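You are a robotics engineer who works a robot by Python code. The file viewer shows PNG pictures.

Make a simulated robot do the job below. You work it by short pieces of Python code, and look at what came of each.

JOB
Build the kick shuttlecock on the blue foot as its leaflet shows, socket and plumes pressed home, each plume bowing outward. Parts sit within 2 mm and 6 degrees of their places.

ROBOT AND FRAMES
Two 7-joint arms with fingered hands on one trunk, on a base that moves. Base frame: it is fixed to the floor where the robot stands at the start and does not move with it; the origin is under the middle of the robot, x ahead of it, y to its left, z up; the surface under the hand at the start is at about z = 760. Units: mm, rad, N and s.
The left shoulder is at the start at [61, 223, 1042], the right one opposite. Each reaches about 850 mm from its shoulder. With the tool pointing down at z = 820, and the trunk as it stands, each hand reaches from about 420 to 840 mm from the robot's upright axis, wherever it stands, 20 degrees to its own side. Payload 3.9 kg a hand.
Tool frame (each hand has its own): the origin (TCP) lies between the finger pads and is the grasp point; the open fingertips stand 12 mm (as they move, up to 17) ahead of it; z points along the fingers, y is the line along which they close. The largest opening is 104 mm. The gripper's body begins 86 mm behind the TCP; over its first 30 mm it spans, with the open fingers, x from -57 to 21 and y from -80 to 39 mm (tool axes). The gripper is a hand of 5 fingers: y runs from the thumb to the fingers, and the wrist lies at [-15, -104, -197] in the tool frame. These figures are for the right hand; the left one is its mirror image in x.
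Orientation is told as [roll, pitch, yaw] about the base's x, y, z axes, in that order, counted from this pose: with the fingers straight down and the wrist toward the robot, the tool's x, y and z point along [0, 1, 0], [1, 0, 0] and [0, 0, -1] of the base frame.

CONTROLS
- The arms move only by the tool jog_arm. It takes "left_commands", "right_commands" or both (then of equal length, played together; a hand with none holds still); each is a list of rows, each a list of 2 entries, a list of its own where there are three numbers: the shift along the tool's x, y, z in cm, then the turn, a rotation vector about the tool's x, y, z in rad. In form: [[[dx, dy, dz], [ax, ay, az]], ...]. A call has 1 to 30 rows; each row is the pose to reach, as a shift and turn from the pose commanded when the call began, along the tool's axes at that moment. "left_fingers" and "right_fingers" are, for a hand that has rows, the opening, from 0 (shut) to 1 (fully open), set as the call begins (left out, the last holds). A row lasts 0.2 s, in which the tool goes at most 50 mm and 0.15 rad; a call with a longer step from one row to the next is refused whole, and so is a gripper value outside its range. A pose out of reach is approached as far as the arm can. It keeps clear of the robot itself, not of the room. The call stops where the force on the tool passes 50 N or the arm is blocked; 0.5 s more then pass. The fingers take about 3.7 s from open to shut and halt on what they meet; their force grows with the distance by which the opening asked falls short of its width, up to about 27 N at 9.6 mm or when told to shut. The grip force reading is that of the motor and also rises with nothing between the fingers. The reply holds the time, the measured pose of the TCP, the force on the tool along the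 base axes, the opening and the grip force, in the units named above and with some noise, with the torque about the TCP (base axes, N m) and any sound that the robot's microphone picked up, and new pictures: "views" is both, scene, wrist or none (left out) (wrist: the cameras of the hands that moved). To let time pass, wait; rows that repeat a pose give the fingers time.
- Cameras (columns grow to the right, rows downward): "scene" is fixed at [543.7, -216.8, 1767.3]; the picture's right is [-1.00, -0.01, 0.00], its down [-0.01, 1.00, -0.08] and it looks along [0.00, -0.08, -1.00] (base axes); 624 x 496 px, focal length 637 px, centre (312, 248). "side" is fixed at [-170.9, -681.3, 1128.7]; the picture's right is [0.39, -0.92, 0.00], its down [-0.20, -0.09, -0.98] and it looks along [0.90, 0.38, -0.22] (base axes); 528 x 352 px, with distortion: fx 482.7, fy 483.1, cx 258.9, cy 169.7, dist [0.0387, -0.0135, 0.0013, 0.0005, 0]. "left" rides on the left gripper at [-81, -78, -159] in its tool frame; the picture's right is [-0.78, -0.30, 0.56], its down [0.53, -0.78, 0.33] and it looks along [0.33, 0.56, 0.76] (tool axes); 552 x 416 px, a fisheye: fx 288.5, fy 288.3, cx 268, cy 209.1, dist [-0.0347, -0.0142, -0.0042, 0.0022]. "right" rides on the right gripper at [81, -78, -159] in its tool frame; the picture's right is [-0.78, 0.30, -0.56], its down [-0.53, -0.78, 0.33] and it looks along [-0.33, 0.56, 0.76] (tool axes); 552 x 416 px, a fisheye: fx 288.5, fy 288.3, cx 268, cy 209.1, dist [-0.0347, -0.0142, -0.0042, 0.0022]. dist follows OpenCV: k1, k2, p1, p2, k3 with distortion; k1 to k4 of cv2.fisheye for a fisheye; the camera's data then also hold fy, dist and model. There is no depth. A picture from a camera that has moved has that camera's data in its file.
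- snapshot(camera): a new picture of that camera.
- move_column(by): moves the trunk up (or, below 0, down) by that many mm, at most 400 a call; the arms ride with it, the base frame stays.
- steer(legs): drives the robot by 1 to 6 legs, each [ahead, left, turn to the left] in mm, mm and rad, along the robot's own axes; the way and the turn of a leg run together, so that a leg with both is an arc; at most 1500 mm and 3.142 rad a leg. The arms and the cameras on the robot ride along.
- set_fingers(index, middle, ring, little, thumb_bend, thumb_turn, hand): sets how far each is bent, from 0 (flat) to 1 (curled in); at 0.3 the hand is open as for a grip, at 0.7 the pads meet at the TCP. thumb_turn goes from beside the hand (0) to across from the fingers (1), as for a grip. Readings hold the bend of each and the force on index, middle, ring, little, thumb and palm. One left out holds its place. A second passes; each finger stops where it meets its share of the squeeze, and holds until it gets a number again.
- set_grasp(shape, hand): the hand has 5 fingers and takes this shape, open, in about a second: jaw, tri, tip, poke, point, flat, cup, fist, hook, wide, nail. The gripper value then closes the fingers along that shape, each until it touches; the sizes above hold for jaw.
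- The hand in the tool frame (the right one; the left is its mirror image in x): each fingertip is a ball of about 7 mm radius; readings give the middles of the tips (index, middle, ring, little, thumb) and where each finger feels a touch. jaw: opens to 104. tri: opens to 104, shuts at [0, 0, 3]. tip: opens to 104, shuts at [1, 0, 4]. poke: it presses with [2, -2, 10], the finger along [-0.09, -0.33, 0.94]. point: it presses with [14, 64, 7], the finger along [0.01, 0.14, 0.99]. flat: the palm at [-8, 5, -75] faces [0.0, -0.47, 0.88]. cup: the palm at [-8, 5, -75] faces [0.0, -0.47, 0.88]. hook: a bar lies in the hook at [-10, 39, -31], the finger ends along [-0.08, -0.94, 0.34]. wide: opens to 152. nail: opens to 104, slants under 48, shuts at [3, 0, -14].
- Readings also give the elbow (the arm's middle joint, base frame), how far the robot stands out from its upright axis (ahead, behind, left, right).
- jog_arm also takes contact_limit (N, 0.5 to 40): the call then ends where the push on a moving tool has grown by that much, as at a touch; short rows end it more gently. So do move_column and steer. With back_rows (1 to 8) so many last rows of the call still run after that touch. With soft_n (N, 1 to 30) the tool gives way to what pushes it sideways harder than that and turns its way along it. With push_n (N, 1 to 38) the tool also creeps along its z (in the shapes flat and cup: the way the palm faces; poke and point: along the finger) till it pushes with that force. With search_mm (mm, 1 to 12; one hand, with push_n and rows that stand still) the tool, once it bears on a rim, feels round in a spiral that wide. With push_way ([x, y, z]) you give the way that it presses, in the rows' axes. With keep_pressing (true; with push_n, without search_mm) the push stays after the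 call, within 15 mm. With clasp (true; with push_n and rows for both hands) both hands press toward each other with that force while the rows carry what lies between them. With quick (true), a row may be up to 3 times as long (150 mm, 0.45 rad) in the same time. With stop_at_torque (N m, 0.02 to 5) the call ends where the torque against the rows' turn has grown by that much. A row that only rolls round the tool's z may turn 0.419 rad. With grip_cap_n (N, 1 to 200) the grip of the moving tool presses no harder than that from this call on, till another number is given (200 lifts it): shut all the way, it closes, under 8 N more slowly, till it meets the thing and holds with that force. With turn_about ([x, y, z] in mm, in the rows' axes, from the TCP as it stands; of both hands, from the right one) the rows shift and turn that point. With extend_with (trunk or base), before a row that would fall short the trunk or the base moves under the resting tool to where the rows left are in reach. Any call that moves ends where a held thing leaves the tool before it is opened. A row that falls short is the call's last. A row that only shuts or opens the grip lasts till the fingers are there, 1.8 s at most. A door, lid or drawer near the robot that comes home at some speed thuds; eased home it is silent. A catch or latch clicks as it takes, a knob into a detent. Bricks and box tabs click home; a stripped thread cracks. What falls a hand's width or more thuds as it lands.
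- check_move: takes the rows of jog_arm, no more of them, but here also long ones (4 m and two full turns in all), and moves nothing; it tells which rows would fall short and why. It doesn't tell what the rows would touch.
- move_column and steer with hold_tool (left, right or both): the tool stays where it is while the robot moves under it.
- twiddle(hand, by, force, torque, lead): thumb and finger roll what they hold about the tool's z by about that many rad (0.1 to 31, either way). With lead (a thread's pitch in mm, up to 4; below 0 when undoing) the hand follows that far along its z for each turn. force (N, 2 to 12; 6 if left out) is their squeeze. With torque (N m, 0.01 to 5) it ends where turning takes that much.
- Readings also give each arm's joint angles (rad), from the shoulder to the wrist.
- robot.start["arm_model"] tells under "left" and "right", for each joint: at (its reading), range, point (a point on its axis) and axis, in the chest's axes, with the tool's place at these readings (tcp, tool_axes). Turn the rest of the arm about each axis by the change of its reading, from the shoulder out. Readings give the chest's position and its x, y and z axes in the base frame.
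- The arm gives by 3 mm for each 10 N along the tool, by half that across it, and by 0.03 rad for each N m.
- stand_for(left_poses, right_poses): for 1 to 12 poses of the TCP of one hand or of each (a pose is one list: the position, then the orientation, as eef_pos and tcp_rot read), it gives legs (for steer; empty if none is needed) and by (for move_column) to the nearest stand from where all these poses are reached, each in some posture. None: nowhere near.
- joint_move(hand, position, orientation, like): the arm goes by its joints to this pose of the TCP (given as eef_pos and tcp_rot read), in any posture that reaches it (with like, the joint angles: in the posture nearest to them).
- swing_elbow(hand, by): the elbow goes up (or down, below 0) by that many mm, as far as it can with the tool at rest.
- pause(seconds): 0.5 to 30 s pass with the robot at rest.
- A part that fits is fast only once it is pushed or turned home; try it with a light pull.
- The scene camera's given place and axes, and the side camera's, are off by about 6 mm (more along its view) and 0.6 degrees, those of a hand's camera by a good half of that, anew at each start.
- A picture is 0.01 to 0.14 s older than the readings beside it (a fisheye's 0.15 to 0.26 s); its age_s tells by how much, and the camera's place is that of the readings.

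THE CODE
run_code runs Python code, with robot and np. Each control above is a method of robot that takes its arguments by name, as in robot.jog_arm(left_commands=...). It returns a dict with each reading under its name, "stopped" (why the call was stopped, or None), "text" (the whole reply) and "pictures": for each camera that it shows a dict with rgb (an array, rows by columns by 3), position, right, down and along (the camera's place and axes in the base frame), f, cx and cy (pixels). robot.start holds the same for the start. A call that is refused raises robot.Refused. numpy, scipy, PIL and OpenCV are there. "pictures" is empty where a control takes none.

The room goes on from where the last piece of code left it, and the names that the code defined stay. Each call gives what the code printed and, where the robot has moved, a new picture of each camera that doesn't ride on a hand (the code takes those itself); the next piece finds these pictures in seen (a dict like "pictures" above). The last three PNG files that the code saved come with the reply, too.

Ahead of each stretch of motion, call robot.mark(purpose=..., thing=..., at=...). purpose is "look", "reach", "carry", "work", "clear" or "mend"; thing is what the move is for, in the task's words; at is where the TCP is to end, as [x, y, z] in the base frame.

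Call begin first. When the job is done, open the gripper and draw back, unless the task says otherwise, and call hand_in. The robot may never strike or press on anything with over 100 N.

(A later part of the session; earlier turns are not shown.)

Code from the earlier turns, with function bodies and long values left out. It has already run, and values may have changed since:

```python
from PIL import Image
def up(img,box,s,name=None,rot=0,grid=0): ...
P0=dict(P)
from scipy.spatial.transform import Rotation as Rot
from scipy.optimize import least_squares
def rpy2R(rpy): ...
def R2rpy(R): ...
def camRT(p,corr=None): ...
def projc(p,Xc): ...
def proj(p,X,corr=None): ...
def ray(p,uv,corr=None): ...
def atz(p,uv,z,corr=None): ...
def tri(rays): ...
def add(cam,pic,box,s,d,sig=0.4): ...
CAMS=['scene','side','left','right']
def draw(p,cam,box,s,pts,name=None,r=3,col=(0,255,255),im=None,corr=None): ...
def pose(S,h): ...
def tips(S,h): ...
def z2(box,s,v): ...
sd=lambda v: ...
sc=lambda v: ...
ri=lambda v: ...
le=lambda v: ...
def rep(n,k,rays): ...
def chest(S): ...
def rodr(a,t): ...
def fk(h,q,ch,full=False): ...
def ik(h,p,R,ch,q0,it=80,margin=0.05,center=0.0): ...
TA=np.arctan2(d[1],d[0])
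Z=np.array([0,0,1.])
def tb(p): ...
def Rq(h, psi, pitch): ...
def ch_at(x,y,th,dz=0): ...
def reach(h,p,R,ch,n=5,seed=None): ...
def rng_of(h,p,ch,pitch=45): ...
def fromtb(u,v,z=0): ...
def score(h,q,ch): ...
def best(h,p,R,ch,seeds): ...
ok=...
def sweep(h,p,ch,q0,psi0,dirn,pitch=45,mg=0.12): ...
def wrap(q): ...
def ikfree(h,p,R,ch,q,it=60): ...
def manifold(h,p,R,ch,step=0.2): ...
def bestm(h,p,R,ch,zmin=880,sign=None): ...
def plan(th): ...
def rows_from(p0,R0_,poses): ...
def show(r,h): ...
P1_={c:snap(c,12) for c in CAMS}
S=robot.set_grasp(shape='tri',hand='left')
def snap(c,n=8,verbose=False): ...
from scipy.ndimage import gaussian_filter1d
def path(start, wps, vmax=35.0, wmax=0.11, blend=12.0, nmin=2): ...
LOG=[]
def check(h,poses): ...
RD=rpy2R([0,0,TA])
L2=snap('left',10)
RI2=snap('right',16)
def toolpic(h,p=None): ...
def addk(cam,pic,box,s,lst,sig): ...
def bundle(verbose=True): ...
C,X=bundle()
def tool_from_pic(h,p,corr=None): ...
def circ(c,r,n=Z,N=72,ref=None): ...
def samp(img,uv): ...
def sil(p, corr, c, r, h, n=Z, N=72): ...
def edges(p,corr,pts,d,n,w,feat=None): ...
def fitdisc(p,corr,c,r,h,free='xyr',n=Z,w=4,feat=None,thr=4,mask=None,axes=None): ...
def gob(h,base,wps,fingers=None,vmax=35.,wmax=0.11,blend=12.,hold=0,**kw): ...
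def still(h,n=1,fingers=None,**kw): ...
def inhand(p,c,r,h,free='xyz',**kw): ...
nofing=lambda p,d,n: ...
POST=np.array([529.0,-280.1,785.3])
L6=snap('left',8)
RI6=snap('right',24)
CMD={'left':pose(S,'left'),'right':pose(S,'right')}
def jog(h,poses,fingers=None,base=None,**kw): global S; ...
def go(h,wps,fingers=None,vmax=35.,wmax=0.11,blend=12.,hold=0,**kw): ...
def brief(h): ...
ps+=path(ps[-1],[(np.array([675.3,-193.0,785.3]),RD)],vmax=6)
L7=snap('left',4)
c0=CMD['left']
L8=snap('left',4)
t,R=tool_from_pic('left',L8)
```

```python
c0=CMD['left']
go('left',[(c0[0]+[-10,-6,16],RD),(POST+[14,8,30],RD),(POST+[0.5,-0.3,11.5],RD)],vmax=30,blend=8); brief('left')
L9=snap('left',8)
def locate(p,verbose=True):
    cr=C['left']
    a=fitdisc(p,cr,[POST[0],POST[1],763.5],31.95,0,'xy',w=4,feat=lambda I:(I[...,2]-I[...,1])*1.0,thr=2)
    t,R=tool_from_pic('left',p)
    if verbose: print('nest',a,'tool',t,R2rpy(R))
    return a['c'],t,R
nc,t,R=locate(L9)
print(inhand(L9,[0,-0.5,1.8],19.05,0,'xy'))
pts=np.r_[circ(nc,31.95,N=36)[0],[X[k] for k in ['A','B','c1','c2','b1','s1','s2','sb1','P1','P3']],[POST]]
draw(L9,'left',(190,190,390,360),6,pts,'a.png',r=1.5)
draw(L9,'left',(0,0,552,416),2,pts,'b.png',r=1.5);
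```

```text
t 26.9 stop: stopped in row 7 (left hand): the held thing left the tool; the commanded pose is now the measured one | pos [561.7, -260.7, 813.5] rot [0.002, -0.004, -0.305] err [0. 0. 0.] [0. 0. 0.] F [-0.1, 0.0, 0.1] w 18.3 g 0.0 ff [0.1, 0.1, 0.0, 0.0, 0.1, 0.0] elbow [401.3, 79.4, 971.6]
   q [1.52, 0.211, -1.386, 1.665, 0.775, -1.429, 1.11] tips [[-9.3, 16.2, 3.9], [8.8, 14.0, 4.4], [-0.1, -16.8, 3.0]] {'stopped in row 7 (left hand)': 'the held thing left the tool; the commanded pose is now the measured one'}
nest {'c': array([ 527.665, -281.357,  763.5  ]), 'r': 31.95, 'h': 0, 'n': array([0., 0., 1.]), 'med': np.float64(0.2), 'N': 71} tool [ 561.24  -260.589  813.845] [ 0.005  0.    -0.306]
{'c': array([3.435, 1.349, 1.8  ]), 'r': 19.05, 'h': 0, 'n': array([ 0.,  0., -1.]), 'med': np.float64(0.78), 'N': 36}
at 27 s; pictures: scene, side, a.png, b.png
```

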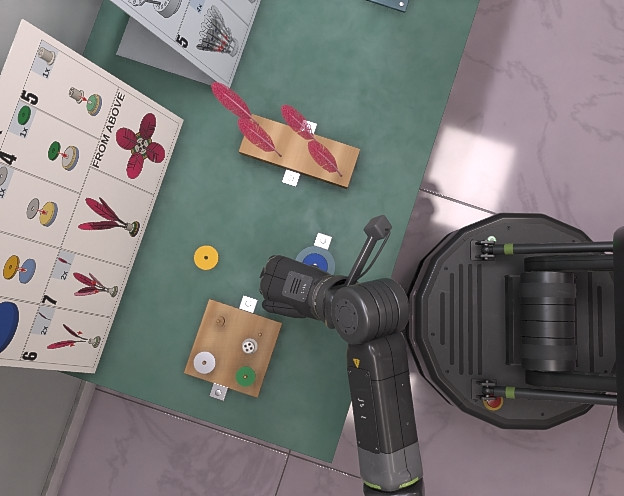

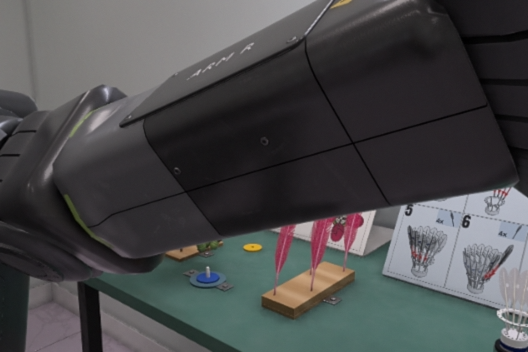

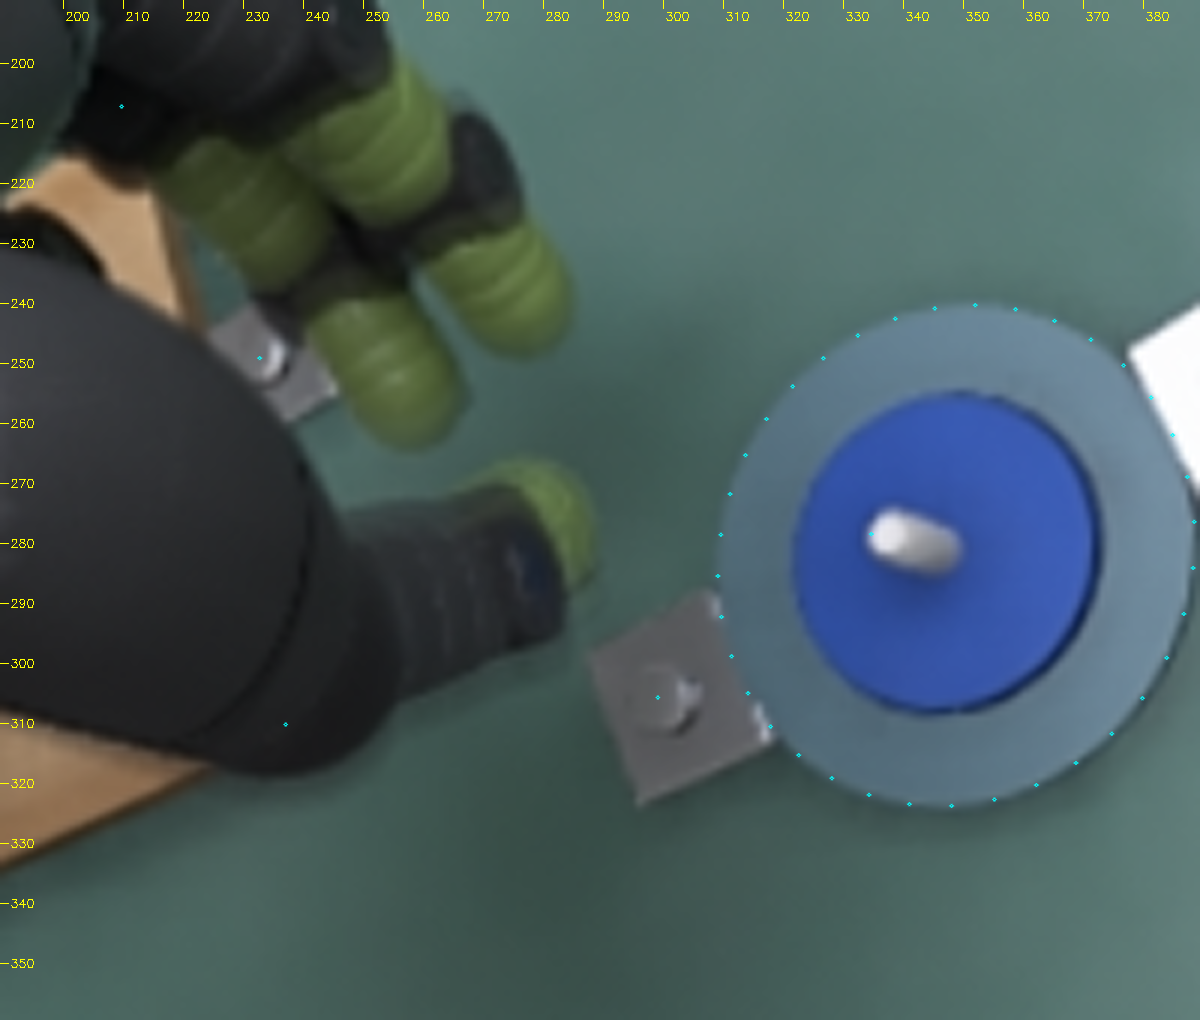

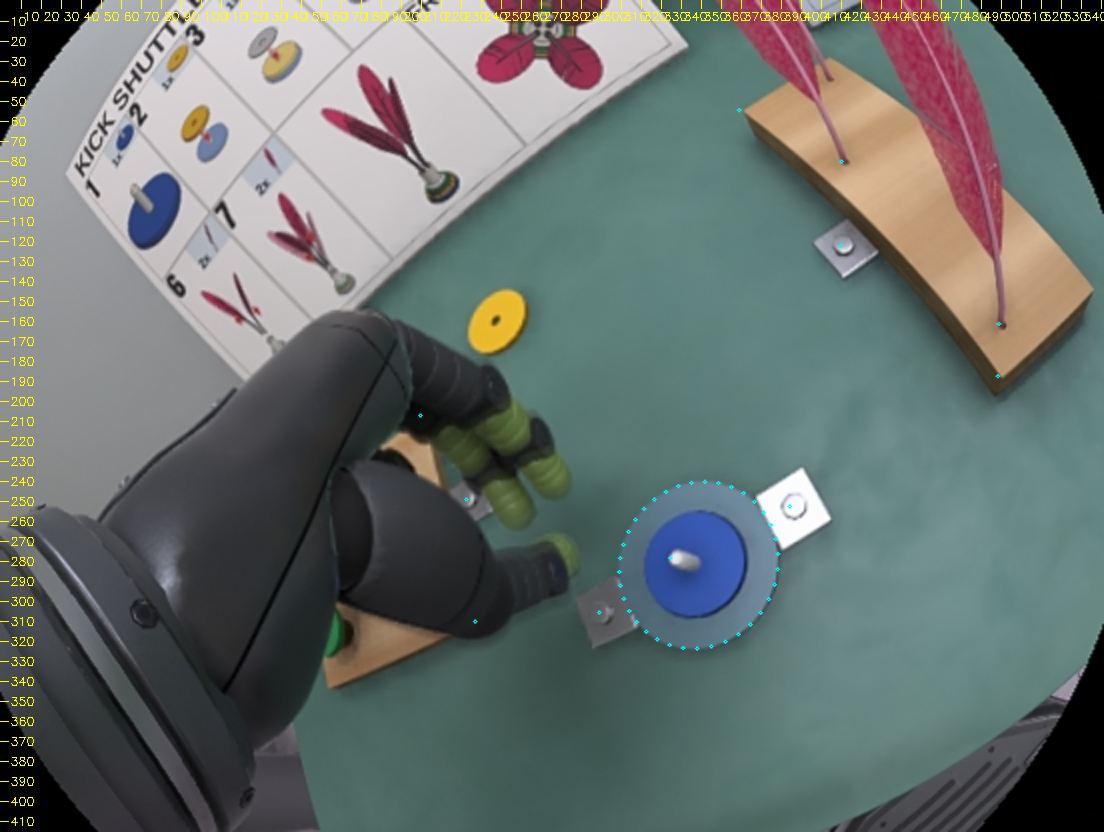

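```python
SC=snap('scene',4)
y0=atz(SC,(206.5,258),763.5,C['scene']); fy=fitdisc(SC,C['scene'],y0,19,0,'xyr',w=3); print(fy,tb(fy['c']))
YP=fy['c']
robot.mark(purpose='mend',thing='yellow disc',at=[float(YP[0]),float(YP[1]),765])
S=robot.set_grasp(shape='nail',hand='left'); show(S,'left')
go('left',[(YP+[-10,3,45],RD),(YP+[0,0,24],RD)],fingers=0.47,vmax=22,blend=8,hold=1); brief('left'); print(S['left_fingertips'])
L10=snap('left',6); RI=snap('right',24)
print(inhand(L10,[0,0,24],19.05,0,'xyz'))
t,R=tool_from_pic('left',L10); print(t,R2rpy(R))
up(L10['rgb'],(180,150,380,350),5,'a.png',grid=10)
up(RI['rgb'],(50,5,130,85),10,'b.png',grid=10);
```

```text
{'c': array([ 699.57 , -290.934,  763.5  ]), 'r': np.float64(19.14), 'h': 0, 'n': array([0., 0., 1.]), 'med': np.float64(0.1), 'N': 72} [164.822  39.127 763.5  ]
stopped: None | t 28.4
   left_eef_pos [561.5, -260.5, 813.2]
   left_tcp_rot [0.003, 0.0, -0.306]
   left_ft_force [0.9, 0.3, -0.6]
   left_ft_torque [-0.01, 0.01, 0.02]
   left_grip_width 91.8
   left_grasp_force 0.0
   left_shape nail
   left_bend [0.32, 0.92, 0.95, 0.96, 0.37, 0.99]
   left_finger forces [0.1, 0.1, 0.1, 0.1, 0.1, 0.0]
   left_fingertips [[-1.3, 56.3, 1.7], [9.8, -3.2, -45.2], [25.1, -6.9, -55.7], [35.9, -9.5, -61.6], [-0.7, -57.0, 2.2]]
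   left_joint angles [1.518, 0.211, -1.384, 1.663, 0.777, -1.429, 1.108]
   left_elbow [401.3, 79.4, 971.6]
t 30.9 stop: None | pos [700.5, -292.1, 788.5] rot [0.003, 0.002, -0.306] err [ 0.9 -1.2  1. ] [ 3.  1. -2.] F [-0.2, 0.5, -0.2] w 48.7 g 0.0 ff [0.1, 0.0, 0.0, 0.1, 0.1, 0.0] elbow [408.4, -15.1, 1001.0]
   q [1.613, -0.08, -1.492, 0.838, 0.991, -1.033, 0.735] tips [[-0.8, 30.7, -12.9], [9.4, -4.3, -47.1], [-1.2, -31.6, -13.9]] {}
[[-0.8, 30.7, -12.9], [9.4, -4.3, -47.1], [24.9, -7.3, -55.2], [35.6, -9.2, -62.2], [-1.2, -31.6, -13.9]]
{'c': array([-1.463, -0.364, 26.538]), 'r': 19.05, 'h': 0, 'n': array([ 0.,  0., -1.]), 'med': np.float64(0.1), 'N': 72}
[ 699.981 -291.615  787.922] [ 0.003  0.    -0.306]
at 31 s; pictures: scene, side, a.png, b.png
```

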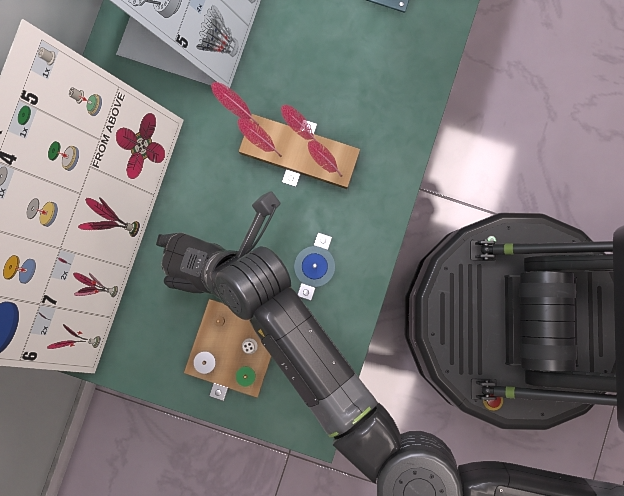

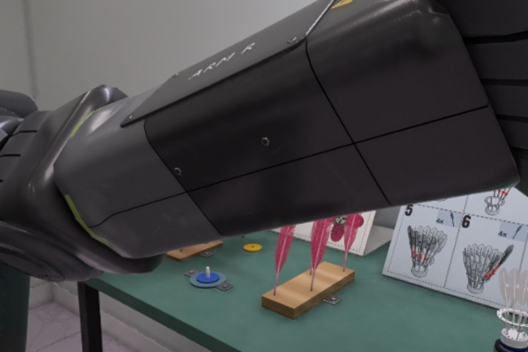

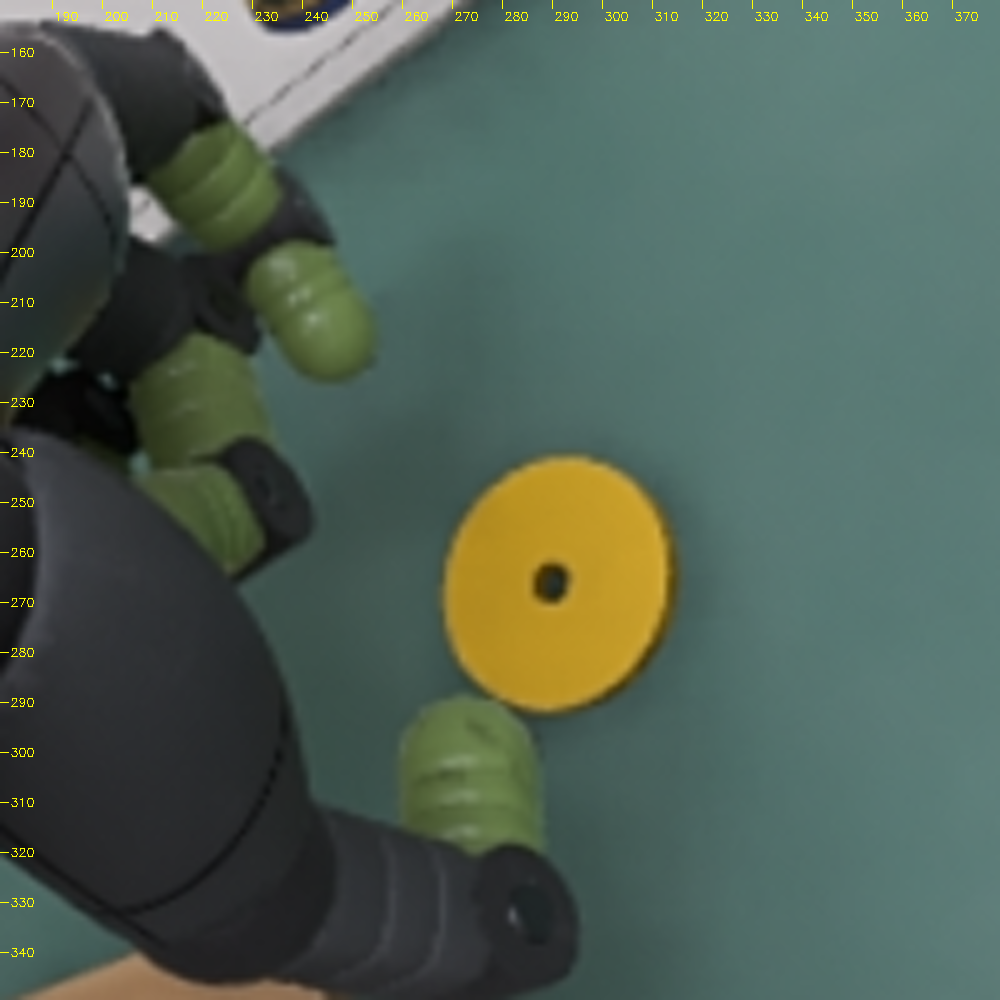

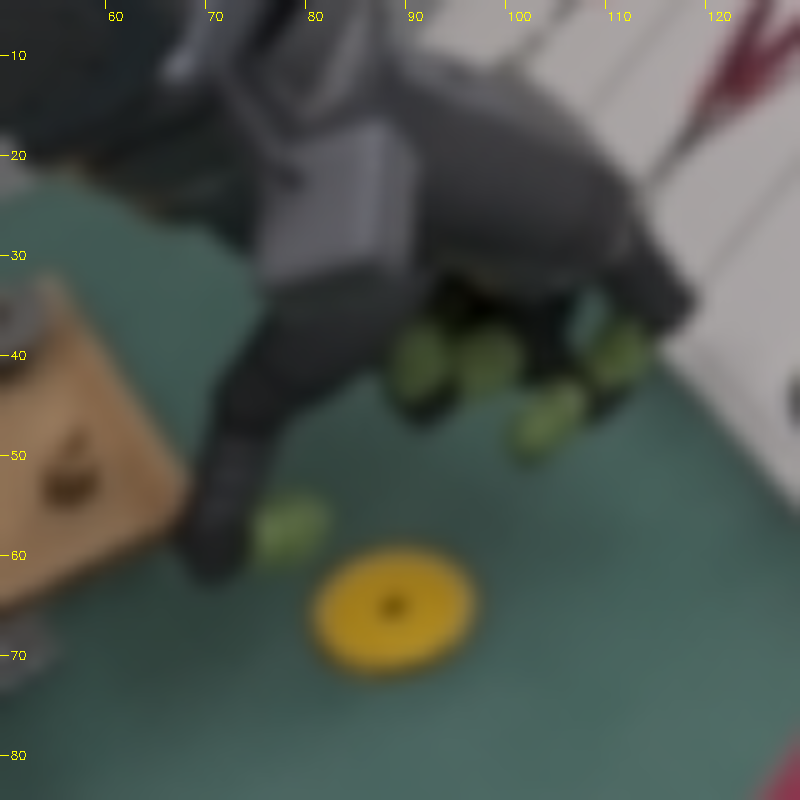

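```python
c0=CMD['left']
go('left',[(c0[0]+RD@[-0.3,-0.3,30],RD)],vmax=10); brief('left')
L11=snap('left',6)
print(inhand(L11,[-1.5,-0.5,-4.5],19.05,0,'xyz'))
t,R=tool_from_pic('left',L11); print(t,R2rpy(R))
up(L11['rgb'],(180,150,380,350),4,'a.png',grid=10);
```

```text
t 32.5 stop: None | pos [700.3, -291.1, 759.3] rot [0.003, 0.0, -0.306] err [1.1 0.  1.8] [ 3. -1. -2.] F [0.7, 0.2, 0.0] w 49.3 g 0.1 ff [0.0, 0.1, 0.0, 0.0, 0.1, 0.0] elbow [404.5, -16.8, 980.4]
   q [1.56, -0.087, -1.504, 0.817, 0.951, -0.988, 0.745] tips [[-0.8, 30.7, -12.9], [9.4, -4.3, -47.1], [-1.2, -31.6, -13.9]] {}
{'c': array([-1.131, -0.583, -4.799]), 'r': 19.05, 'h': 0, 'n': array([ 0.,  0., -1.]), 'med': np.float64(0.1), 'N': 72}
[ 700.39  -291.701  758.625] [ 0.005 -0.    -0.307]
at 33 s; pictures: scene, side, a.png
```

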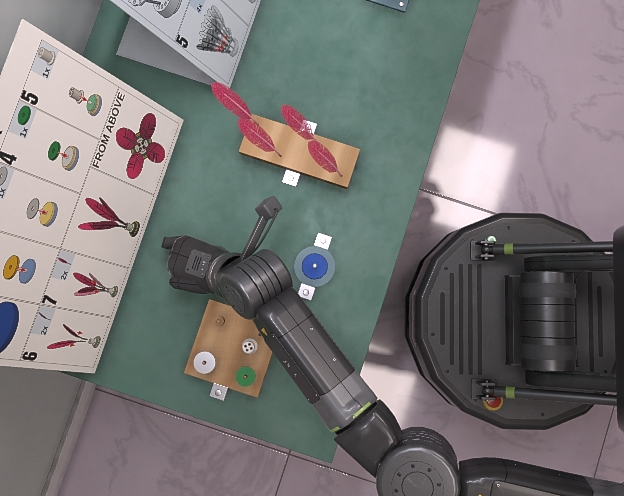

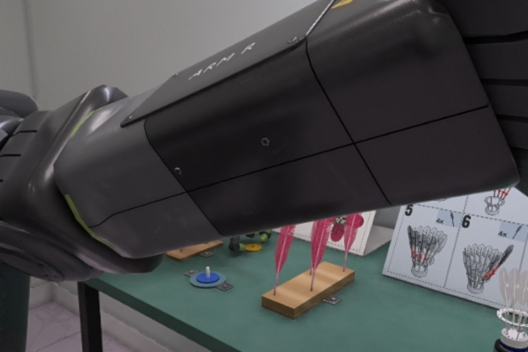

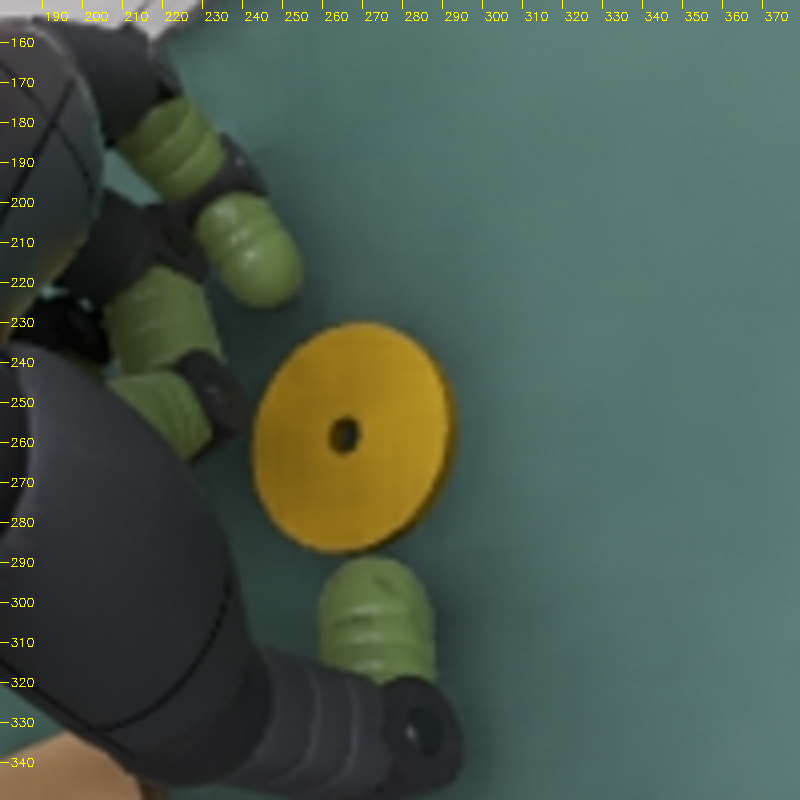

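```python
still('left',5,push_n=3); brief('left')
still('left',3,fingers=0.0,grip_cap_n=5,push_n=3); brief('left')
L12=snap('left',3)
print(inhand(L12,[-1.5,-0.5,-8],19.05,0,'xyzab'))
t,R=tool_from_pic('left',L12); print(t,R2rpy(R))
up(L12['rgb'],(180,150,380,350),4,'a.png',grid=10);
```

```text
t 33.7 stop: None | pos [701.3, -290.9, 755.1] rot [0.003, -0.002, -0.306] err [0. 0. 0.] [0. 0. 0.] F [0.7, 0.0, 4.8] w 48.7 g 0.1 ff [1.5, 0.0, 0.0, 0.0, 2.6, 0.0] elbow [403.9, -19.1, 981.2]
   q [1.553, -0.089, -1.504, 0.81, 0.948, -0.981, 0.745] tips [[-0.8, 30.7, -12.9], [9.4, -4.3, -47.1], [-1.2, -31.6, -13.9]] {'left_mean force': [0.03, -0.1, 0.75], 'left_touch': [[-5.0, 27.6, -6.0], None, None, None, [3.9, -26.8, -5.8]], 'right_mean force': [0.13, -0.01, 0.05]}
t 35.5 stop: None | pos [701.0, -290.2, 753.8] rot [0.003, 0.0, -0.306] err [0. 0. 0.] [0. 0. 0.] F [-1.0, 0.6, 3.1] w 33.0 g 4.7 ff [6.1, 0.0, 0.1, 0.0, 7.0, 0.0] elbow [403.6, -19.6, 978.5]
   q [1.552, -0.089, -1.504, 0.812, 0.946, -0.979, 0.745] tips [[-1.8, 22.5, -14.2], [9.4, -3.2, -54.1], [-2.0, -25.0, -14.8]] {'left_mean force': [-0.56, 0.52, 2.85], 'left_touch': [[-3.5, 18.0, -10.3], None, None, None, [0.1, -19.0, -9.1]], 'right_mean force': [-0.38, -0.07, 0.15]}
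{'c': array([ -1.576,  -0.937, -10.399]), 'r': 19.05, 'h': 0, 'n': array([-0.001,  0.002, -1.   ]), 'med': np.float64(0.1), 'N': 66}
[ 699.129 -289.687  754.467] [ 0.003  0.    -0.304]
at 36 s; pictures: scene, side, a.png
```

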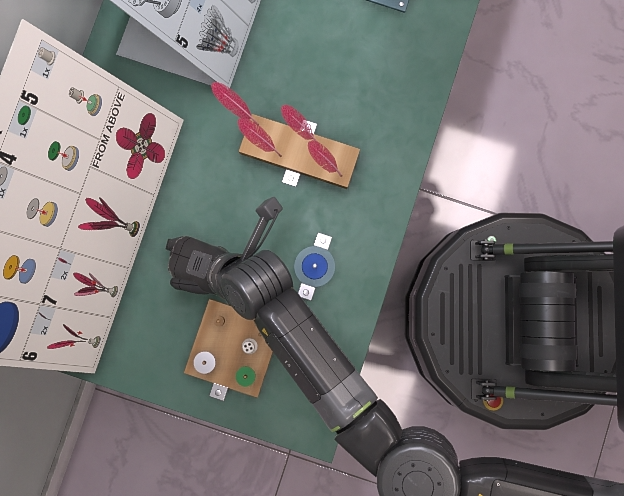

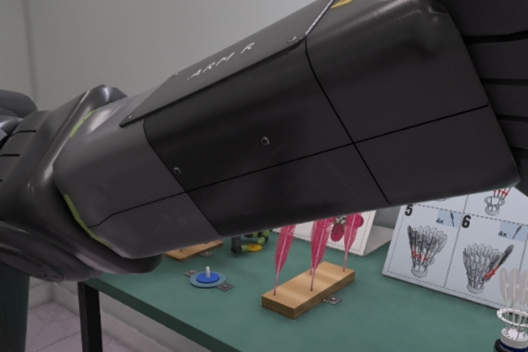

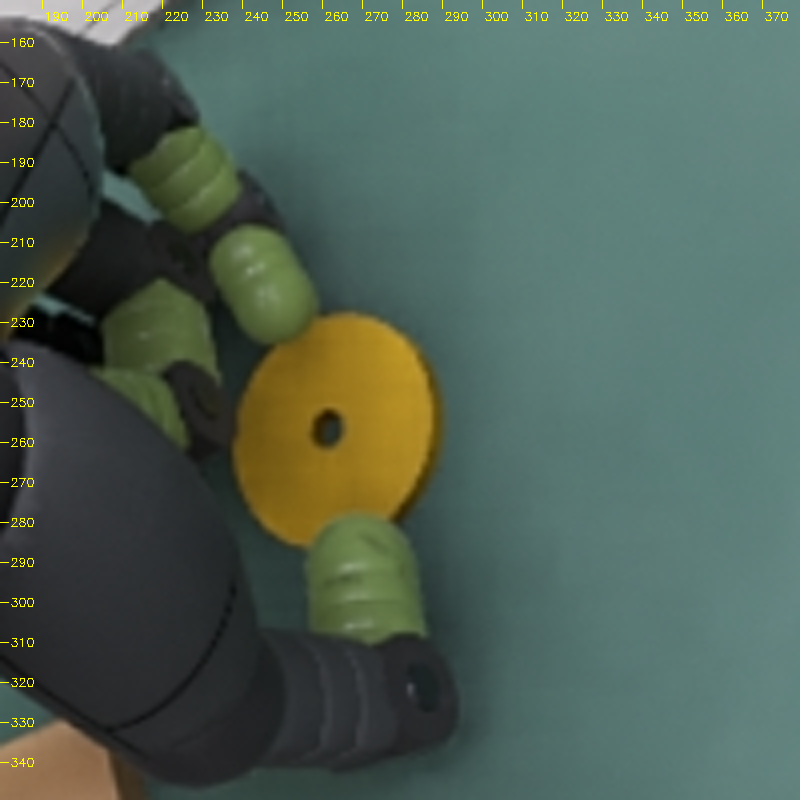

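```python
robot.mark(purpose='carry',thing='yellow disc',at=[530,-279,761])
c0=CMD['left']
jog('left',[(c0[0]+[0,0,dz],c0[1]) for dz in (4,12,20)]); brief('left')
for i in range(3):
    L13=snap('left',3)
    print(inhand(L13,[-1.5,-0.9,-10],19.05,0,'xyzab'))
t,R=tool_from_pic('left',L13); print(t,R2rpy(R))
up(L13['rgb'],(180,150,380,350),4,'a.png',grid=10);
```

```text
t 36.6 stop: None | pos [701.5, -291.7, 770.5] rot [0.003, 0.0, -0.303] err [ 0.5 -1.5 -3.3] [ 0. -0.  3.] F [0.2, -0.2, -0.2] w 32.1 g 4.9 ff [5.0, 0.0, 0.0, 0.0, 5.0, 0.1] elbow [404.5, -18.1, 988.0]
   q [1.576, -0.084, -1.487, 0.827, 0.958, -1.012, 0.738] tips [[-1.7, 22.8, -14.5], [9.1, -1.9, -56.8], [-1.8, -24.2, -14.7]] {'left_touch': [[-1.2, 17.7, -7.9], None, None, None, [0.0, -19.6, -7.9]]}
{'c': array([-2.144, -0.147, -9.73 ]), 'r': 19.05, 'h': 0, 'n': array([-0.017,  0.051, -0.999]), 'med': np.float64(0.13), 'N': 68}
{'c': array([-2.172, -0.178, -9.781]), 'r': 19.05, 'h': 0, 'n': array([-0.016,  0.052, -0.999]), 'med': np.float64(0.17), 'N': 67}
{'c': array([-2.191, -0.192, -9.814]), 'r': 19.05, 'h': 0, 'n': array([-0.016,  0.051, -0.999]), 'med': np.float64(0.11), 'N': 67}
[ 700.25  -290.772  770.919] [ 0.004  0.    -0.305]
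at 37 s; pictures: scene, side, a.png
```

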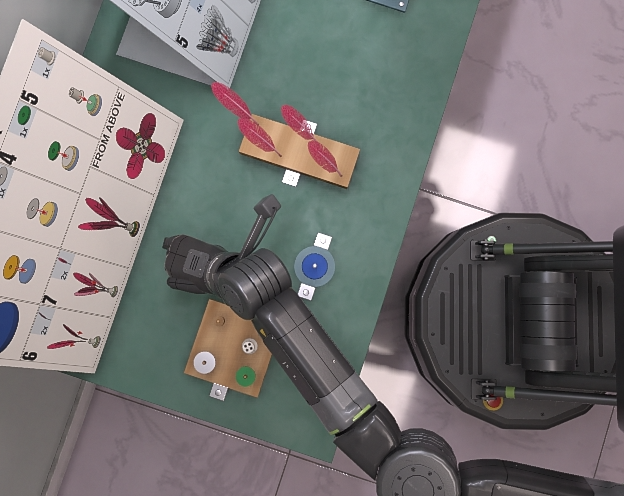

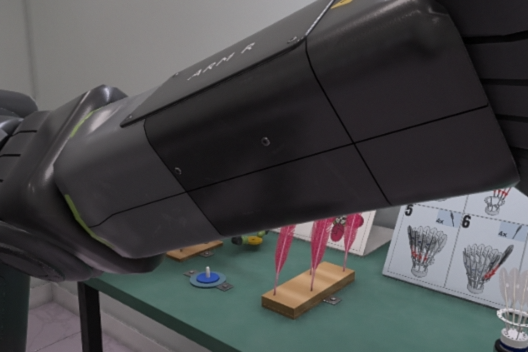

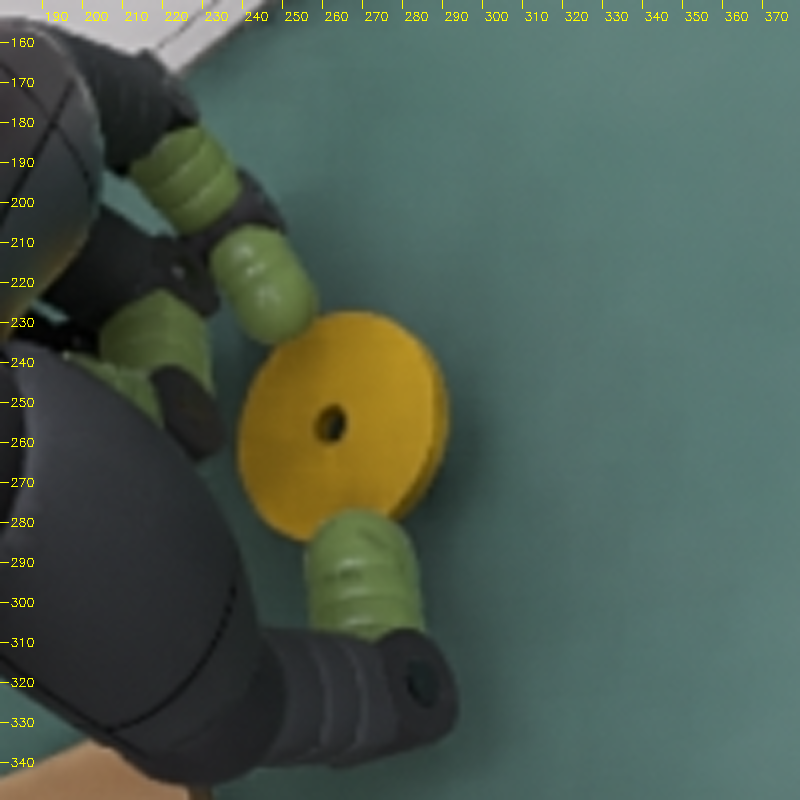

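```python
CMD['left']=tool_from_pic('left',L13)
c0=CMD['left']; POST=np.array([528.6,-280.4,785.8])
tg=POST+[0,0,4.5]-RD@[-1.8,0,-6]
go('left',[(c0[0]+[-25,2,18],RD),(tg+[12,0,7],RD),(tg,RD)],vmax=24,blend=6); brief('left')
L14=snap('left',6)
nc,t,R=locate(L14)
print(inhand(L14,[-1.8,0,-10],19.05,0,'xyzab'))
pts=np.r_[circ(nc,31.95,N=36)[0],[X[k] for k in ['A','B','c1','c2','b1','s1','s2','sb1','P1','P3']],[POST]]
draw(L14,'left',(190,190,390,360),6,pts,'a.png',r=1.5);
```

```text
t 38.9 stop: None | pos [530.3, -279.3, 787.4] rot [-0.006, 0.001, -0.302] err [ 1.2 -0.6  3.1] [-5.  3.  2.] F [0.0, 0.3, 0.5] w 32.1 g 5.1 ff [4.9, 0.1, 0.1, 0.1, 4.8, 0.0] elbow [406.3, 71.9, 984.8]
   q [1.569, 0.188, -1.548, 1.73, 0.777, -1.381, 1.297] tips [[-1.7, 22.8, -14.5], [9.1, -1.9, -56.8], [-1.8, -24.2, -14.7]] {'left_touch': [[-1.3, 18.7, -7.4], None, None, None, [0.1, -19.4, -7.8]]}
nest {'c': array([ 524.508, -279.784,  763.5  ]), 'r': 31.95, 'h': 0, 'n': array([0., 0., 1.]), 'med': np.float64(0.29), 'N': 34} tool [ 527.482 -276.997  785.626] [-0.005  0.001 -0.302]
{'c': array([-2.018,  0.109, -9.211]), 'r': 19.05, 'h': 0, 'n': array([-0.02 ,  0.057, -0.998]), 'med': np.float64(0.1), 'N': 63}
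at 39 s; pictures: scene, side, a.png
```

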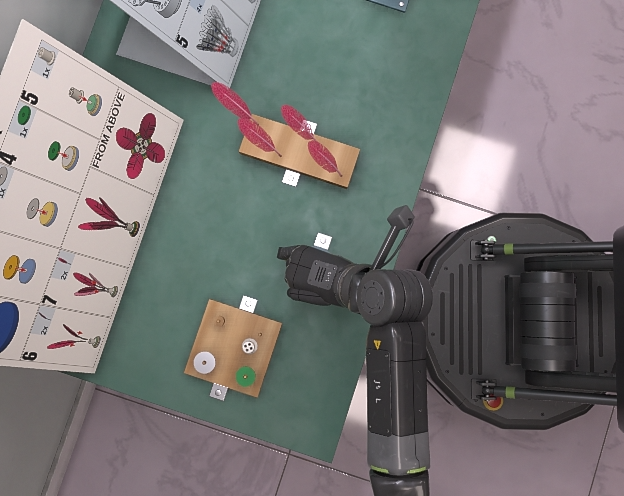

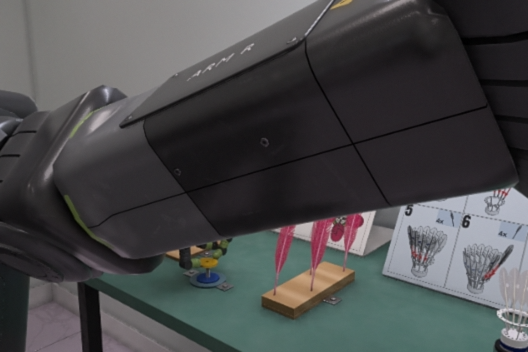

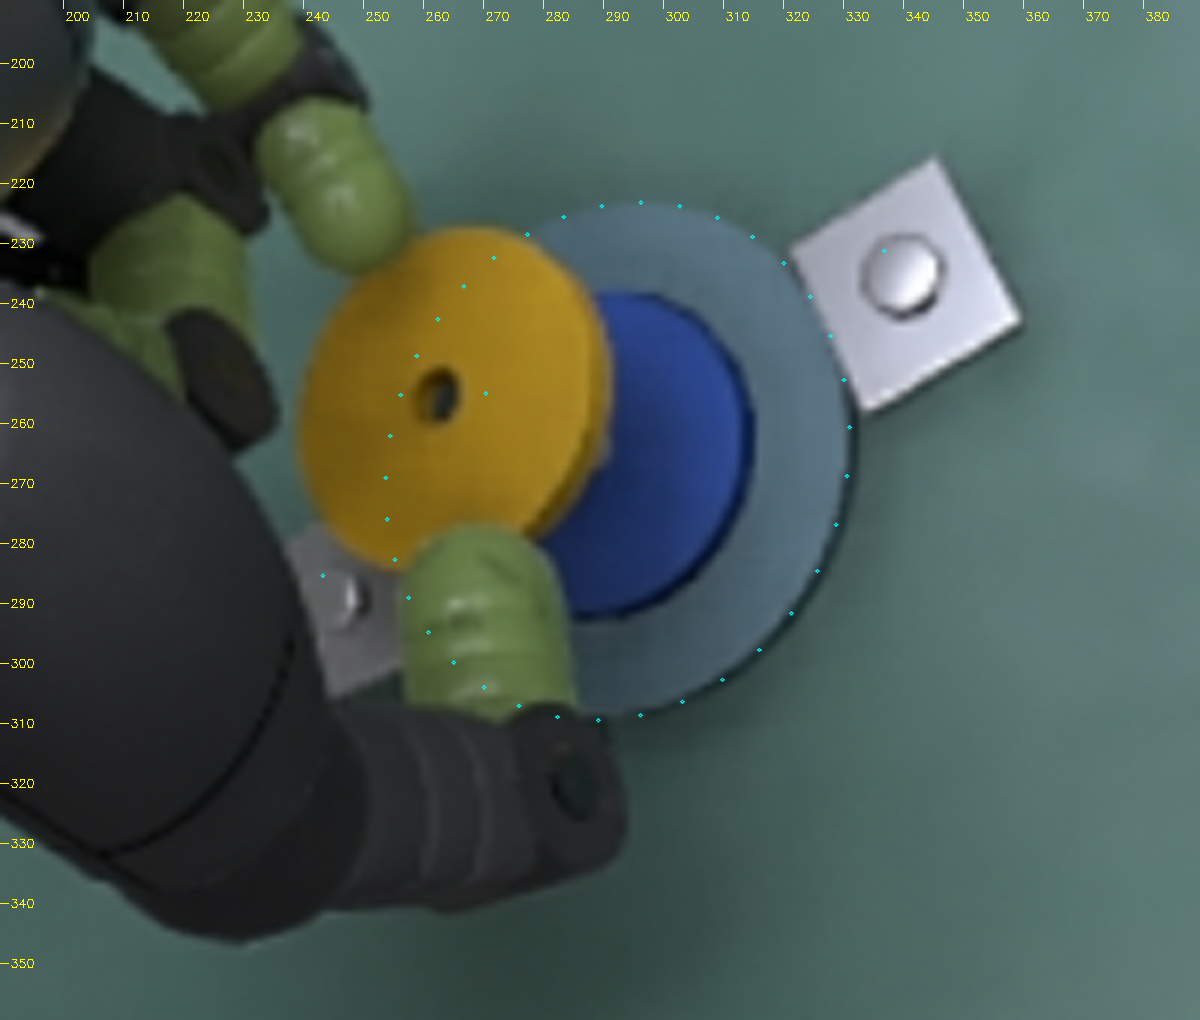

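```python
ZT=760.0
G=dict(ox=528.9,oy=-280.2,ta=TA,nh=4.,nr=32.,bw=11.,bl=54.,bh=2.,su0=-8.5,su1=171.5,sv0=-197.5,sv1=-133.5,sh=18.,pu0=20.,pu1=140.,pv0=100.,pv1=220.,ph=8.)
def TF(G):
    u=np.array([np.cos(G['ta']),np.sin(G['ta']),0]); return np.array([G['ox'],G['oy'],ZT]),np.array([u,np.cross(Z,u),Z]).T
o_,Rt_=TF(G)
for k in ['s1','s2','s3','s4','c1','c2','c3','c4','A','B','b1','b2','sb1','sb2']: print(k,(X[k]-o_)@Rt_,end='; ')
def model_edges(G):
    Pn=[];T=[];O=[];Hh=[]
    def seg(a,b,out,n,h):
        a=np.array(a,float);b=np.array(b,float); s=(np.arange(n)+1)/(n+1)
        Pn.append(a+np.outer(s,b-a)); T.append(np.tile((b-a)/np.linalg.norm(b-a),(n,1))); O.append(np.tile(out,(n,1))); Hh.append(np.full(n,h))
    def rect(u0,u1,v0,v1,z,nu,nv,skip=''):
        if 'v0' not in skip: seg([u0,v0,z],[u1,v0,z],[0,-1,0],nu,z)
        if 'v1' not in skip: seg([u0,v1,z],[u1,v1,z],[0,1,0],nu,z)
        seg([u0,v0,z],[u0,v1,z],[-1,0,0],nv,z); seg([u1,v0,z],[u1,v1,z],[1,0,0],nv,z)
    p,d=circ([0,0,G['nh']],G['nr'],N=60); k=np.abs(p[:,0])>16
    Pn.append(p[k]);T.append(np.cross(Z,d[k]));O.append(d[k]);Hh.append(np.full(k.sum(),G['nh']))
    w=G['bw'];l=G['bl']-32
    rect(-w,w,32,32+l,G['bh'],6,6,'v0'); rect(-w,w,-32-l,-32,G['bh'],6,6,'v1')
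    rect(G['su0'],G['su1'],G['sv0'],G['sv1'],G['sh'],24,12); rect(G['pu0'],G['pu1'],G['pv0'],G['pv1'],G['ph'],18,18)
    for a in 'sp':
        m=(G[a+'u0']+G[a+'u1'])/2
        rect(m-w,m+w,G[a+'v1'],G[a+'v1']+l,G['bh'],4,4,'v0'); rect(m-w,m+w,G[a+'v0']-l,G[a+'v0'],G['bh'],4,4,'v1')
    o,R=TF(G)
    return o+np.vstack(Pn)@R.T,np.vstack(T)@R.T,np.vstack(O)@R.T,np.concatenate(Hh)
def find_edges(p,corr,G,w):
    Pn,T,O,Hh=model_edges(G); R,t=camRT(p,corr); uv=proj(p,Pn,corr); Hi,Wi=p['rgb'].shape[:2]
    tg=proj(p,Pn+0.1*T,corr)-uv; nr=np.c_[tg[:,1],-tg[:,0]]; nr/=np.linalg.norm(nr,axis=1)[:,None]
    nr*=np.sign(((proj(p,Pn+0.1*O,corr)-uv)*nr).sum(1))[:,None]
    side=((proj(p,Pn-np.outer(Hh,Z),corr)-uv)*nr).sum(1)   # visible width of the side face, px
    s=np.arange(-w-2,w+2.01,0.1); I=samp(p['rgb'],uv[:,None]+s[None,:,None]*nr[:,None]); Y=I@[.3,.59,.11]
    g=-gaussian_filter1d(Y,6,axis=1,order=1)*10; g[:,:20]=0; g[:,-20:]=0; k=g.argmax(1); i=np.arange(len(k))
    inn=I[i,np.clip(k-18,0,None)]; out=I[i,np.clip(k+18,None,len(s)-1)]
    fing=lambda c:(c[:,1]>c[:,2]*1.3)&(c[:,1]>c[:,0]*1.03)
    table=(out[:,1]>out[:,0]*1.1)&~fing(out)
    ok=(g.max(1)>4)&(k>20)&(k<len(s)-21)&(uv[:,0]>5)&(uv[:,0]<Wi-5)&(uv[:,1]>5)&(uv[:,1]<Hi-5)&((Pn-t)@R[:,2]>30)&(inn.max(1)>70)&~fing(inn)
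    ok&=((side<0.3)&table)|(side>1.8)
    return uv+s[k][:,None]*nr,nr,ok
def pnp(p,cam,G_=None,corr=None,ws=(7,5,3,2,1.5),verbose=False):
    G_=G_ or G; x=np.array(C[cam] if corr is None else corr); Pn=model_edges(G_)[0]
    for w in ws:
        e,nr,ok=find_edges(p,x,G_,w); sc=max(0.2,w*0.15)
        f=lambda x:np.r_[((proj(p,Pn[ok],x)-e[ok])*nr[ok]).sum(1)/sc,(x-C[cam])/np.array([2,2,2,.003,.003,.003])]
        s=least_squares(f,x,loss='cauchy',x_scale=[1,1,1,.003,.003,.003]); x=s.x
    p['corr']=x
    if verbose: print('pnp',ok.sum(),'med',(np.median(np.abs(s.fun[:-6]))*sc).round(2),(x-C[cam])[:3],(x-C[cam])[3:]*1000)
    return x
VW=[('scene',P0['scene']),('side',P0['side']),('left',P0['left']),('right',P0['right']),('left',P1_['left']),('right',P1_['right']),('left',L2),('left',L7),('left',L9),('left',L10),('left',L13),('left',L14)]
print()
for c,p in VW: pnp(p,c,corr=p.get('corr'),ws=(3,2,1.5) if 'corr' in p else (7,5,3,2,1.5),verbose=True)
```

```text
s1 [ 170.099 -133.111   18.242]; s2 [  -9.679 -133.201   18.045]; s3 [ -10.074 -197.034   18.177]; s4 [ 170.042 -196.834   18.127]; c1 [139.663 100.092   7.396]; c2 [20.054 99.829  7.34 ]; c3 [ 19.843 219.394   7.301]; c4 [139.778 219.972   7.453]; A [  0.064 -42.729   3.058]; B [ 0.194 42.562  3.213]; b1 [80.205 88.137  3.127]; b2 [ 79.642 231.225   3.114]; sb1 [  79.818 -121.482    3.088]; sb2 [  79.847 -208.477    3.152]; 
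pnp 235 med 0.17 [ 0.899 -1.685 -2.597] [-1.184 -1.143 -2.059]
pnp 146 med 0.11 [ 5.245 -1.666 -3.241] [-0.58  -5.117  2.362]
pnp 156 med 0.14 [ 0.65   4.054 -1.375] [ 5.269 -1.625 -5.514]
pnp 108 med 0.15 [ 8.205 -1.508  2.864] [ -1.794 -12.564  -3.236]
pnp 130 med 0.19 [-1.23   1.428 -0.058] [ 2.312  1.508 -5.021]
pnp 120 med 0.11 [ 6.922 -2.624  3.988] [ -3.043 -13.61   -3.853]
pnp 112 med 0.16 [0.279 0.03  0.496] [ 2.737 -1.095 -0.687]
pnp 92 med 0.18 [-1.838  0.416 -0.466] [ 2.878  2.28  -4.006]
pnp 116 med 0.12 [-1.42   0.563 -0.313] [ 2.478 -1.897 -3.621]
pnp 68 med 0.11 [-4.201 -1.096 -1.359] [-4.086  3.642 -1.348]
pnp 49 med 0.09 [-1.202 -0.15   0.091] [-0.949  0.234 -2.344]
pnp 86 med 0.23 [-4.552 -3.965 -0.276] [-3.032  9.428 -6.257]
at 39 s; pictures: none, as the robot has not moved
```

```python
G.update(su0=-10,su1=170,sv0=-197,sv1=-133)
BIAS={c:0. for c in CAMS}
_fe=find_edges
def find_edges(p,corr,G,w,cam=None):
    e,nr,ok=_fe(p,corr,G,w); return e-nr*BIAS.get(cam or p.get('cam'),0),nr,ok
for c,p in VW: p['cam']=c
def joint(VW,keys):
    D=[_fe(p,p['corr'],G,1.5) for c,p in VW]; nk=len(keys)
    def f(x):
        g=dict(G); g.update(zip(keys,x[:nk])); Pn=model_edges(g)[0]; res=[]
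        for i,((c,p),(e,nr,ok)) in enumerate(zip(VW,D)):
            y=x[nk+4+6*i:nk+10+6*i]
            res+=[(((proj(p,Pn[ok],y)-e[ok])*nr[ok]).sum(1)+x[nk+CAMS.index(c)])/0.2,(y-C[c])/np.array([2,2,2,.003,.003,.003])]
        return np.concatenate(res)
    s=least_squares(f,np.r_[[G[k] for k in keys],[BIAS[c] for c in CAMS],np.concatenate([p['corr'] for c,p in VW])],loss='soft_l1',x_scale='jac',max_nfev=25)
    G.update(zip(keys,s.x[:nk])); BIAS.update(zip(CAMS,s.x[nk:nk+4]))
    for i,(c,p) in enumerate(VW): p['corr']=s.x[nk+4+6*i:nk+10+6*i]
    print({k:round(float(G[k]),2) for k in keys},{k:round(float(v),2) for k,v in BIAS.items()},np.median(np.abs(s.fun))*0.2)
for c,p in VW: pnp(p,c,corr=p['corr'],ws=(3,2,1.5))
for it in range(2): joint(VW,['nh','nr','bw','bl','bh','sh','ph'])
for c,p in VW: print(c,end=' '); pnp(p,c,corr=p['corr'],ws=(2,1.5),verbose=True)
def rel(p,pt,h='left'):
    t,R=tool_from_pic(h,p); return R.T@(np.array(pt)-t)
print('post',tri([ray(L9,z2((190,190),6,(885,533)),L9['corr']),ray(L2,z2((440,250),7,(576,454)),L2['corr'])]))
print(rel(L14,[G['ox'],G['oy'],786]),tool_from_pic('left',L14)[0],R2rpy(tool_from_pic('left',L14)[1]))
e,nr,ok=find_edges(L14,L14['corr'],G,1.5)
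draw(L14,'left',(150,0,552,416),3,model_edges(G)[0][ok],'a.png',r=1.5,corr=L14['corr']);
```

```text
Traceback (most recent call last):
  File "code36", line 21, in <module>
    for it in range(2): joint(VW,['nh','nr','bw','bl','bh','sh','ph'])
                        ~~~~~^^^^^^^^^^^^^^^^^^^^^^^^^^^^^^^^^^^^^^^^^
  File "code36", line 16, in joint
    s=least_squares(f,np.r_[[G[k] for k in keys],[BIAS[c] for c in CAMS],np.concatenate([p['corr'] for c,p in VW])],loss='soft_l1',x_scale='jac',max_nfev=25)
  File "code36", line 14, in f
    res+=[(((proj(p,Pn[ok],y)-e[ok])*nr[ok]).sum(1)+x[nk+CAMS.index(c)])/0.2,(y-C[c])/np.array([2,2,2,.003,.003,.003])]
                    ~~^^^^
IndexError: boolean index did not match indexed array along axis 0; size of axis is 270 but size of corresponding boolean axis is 268
at 39 s; pictures: none, as the robot has not moved
```

```python
def model_edges(G):
    Pn=[];T=[];O=[];Hh=[]
    def seg(a,b,out,n,h):
        a=np.array(a,float);b=np.array(b,float); s=(np.arange(n)+1)/(n+1)
        Pn.append(a+np.outer(s,b-a)); T.append(np.tile((b-a)/np.linalg.norm(b-a),(n,1))); O.append(np.tile(out,(n,1))); Hh.append(np.full(n,h))
    def rect(u0,u1,v0,v1,z,nu,nv,skip=''):
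        if 'v0' not in skip: seg([u0,v0,z],[u1,v0,z],[0,-1,0],nu,z)
        if 'v1' not in skip: seg([u0,v1,z],[u1,v1,z],[0,1,0],nu,z)
        seg([u0,v0,z],[u0,v1,z],[-1,0,0],nv,z); seg([u1,v0,z],[u1,v1,z],[1,0,0],nv,z)
    p,d=circ([0,0,G['nh']],G['nr'],N=60); k=np.abs(d[:,0])>0.45
    Pn.append(p[k]);T.append(np.cross(Z,d[k]));O.append(d[k]);Hh.append(np.full(k.sum(),G['nh']))
    w=G['bw'];l=G['bl']-32
    rect(-w,w,32,32+l,G['bh'],6,6,'v0'); rect(-w,w,-32-l,-32,G['bh'],6,6,'v1')
    rect(G['su0'],G['su1'],G['sv0'],G['sv1'],G['sh'],24,12); rect(G['pu0'],G['pu1'],G['pv0'],G['pv1'],G['ph'],18,18)
    for a in 'sp':
        m=(G[a+'u0']+G[a+'u1'])/2
        rect(m-w,m+w,G[a+'v1'],G[a+'v1']+l,G['bh'],4,4,'v0'); rect(m-w,m+w,G[a+'v0']-l,G[a+'v0'],G['bh'],4,4,'v1')
    o,R=TF(G)
    return o+np.vstack(Pn)@R.T,np.vstack(T)@R.T,np.vstack(O)@R.T,np.concatenate(Hh)
for it in range(2): joint(VW,['nh','nr','bw','bl','bh','sh','ph'])
for c,p in VW: print(c,end=' '); pnp(p,c,corr=p['corr'],ws=(2,1.5),verbose=True)
def rel(p,pt,h='left'):
    t,R=tool_from_pic(h,p); return R.T@(np.array(pt)-t)
print('post',tri([ray(L9,z2((190,190),6,(885,533)),L9['corr']),ray(L2,z2((440,250),7,(576,454)),L2['corr'])]))
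print(rel(L14,[G['ox'],G['oy'],786]),tool_from_pic('left',L14)[0],R2rpy(tool_from_pic('left',L14)[1]))
e,nr,ok=find_edges(L14,L14['corr'],G,1.5)
draw(L14,'left',(150,0,552,416),3,model_edges(G)[0][ok],'a.png',r=1.5,corr=L14['corr']);
```

```text
{'nh': 3.07, 'nr': 31.96, 'bw': 11.54, 'bl': 53.07, 'bh': 1.05, 'sh': 17.37, 'ph': 6.75} {'scene': 0.01, 'side': 0.12, 'left': 0.01, 'right': 0.12} 0.09691289988773169
{'nh': 2.96, 'nr': 31.96, 'bw': 11.53, 'bl': 52.98, 'bh': 0.88, 'sh': 17.36, 'ph': 6.77} {'scene': 0.01, 'side': 0.15, 'left': -0.01, 'right': 0.19} 0.10598842534038722
scene pnp 239 med 0.1 [ 1.427 -6.039  0.004] [-5.956 -1.393  0.278]
side pnp 135 med 0.05 [-0.617  0.133 -2.268] [-0.02   0.538 -0.359]
left pnp 185 med 0.1 [0.208 1.668 0.127] [ 1.608  0.498 -1.028]
right pnp 121 med 0.11 [1.448 0.525 0.548] [-0.181 -1.272  0.47 ]
left pnp 155 med 0.19 [0.492 0.202 1.318] [ 0.087  0.201 -0.425]
right pnp 137 med 0.1 [ 1.265 -2.111 -0.502] [-6.002 -3.028 -1.161]
left pnp 137 med 0.11 [1.123 0.052 1.44 ] [ 1.594 -1.491  1.062]
left pnp 116 med 0.1 [-0.852  0.131  0.471] [ 0.279  1.348 -0.836]
left pnp 157 med 0.1 [-1.046  0.211  0.993] [-0.698 -0.181 -2.567]
left pnp 66 med 0.1 [-1.961 -0.553 -0.865] [-3.544 -1.159  2.021]
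left pnp 50 med 0.09 [0.066 0.547 0.743] [-0.565 -0.449  0.699]
left pnp 91 med 0.1 [-1.331 -2.157  0.817] [ 3.523 -0.245 -3.817]
post [ 529.098 -280.333  784.442]
[-2.406 -0.784  0.559] [ 530.363 -278.13   786.543] [-0.008 -0.003 -0.301]
at 39 s; pictures: a.png
```

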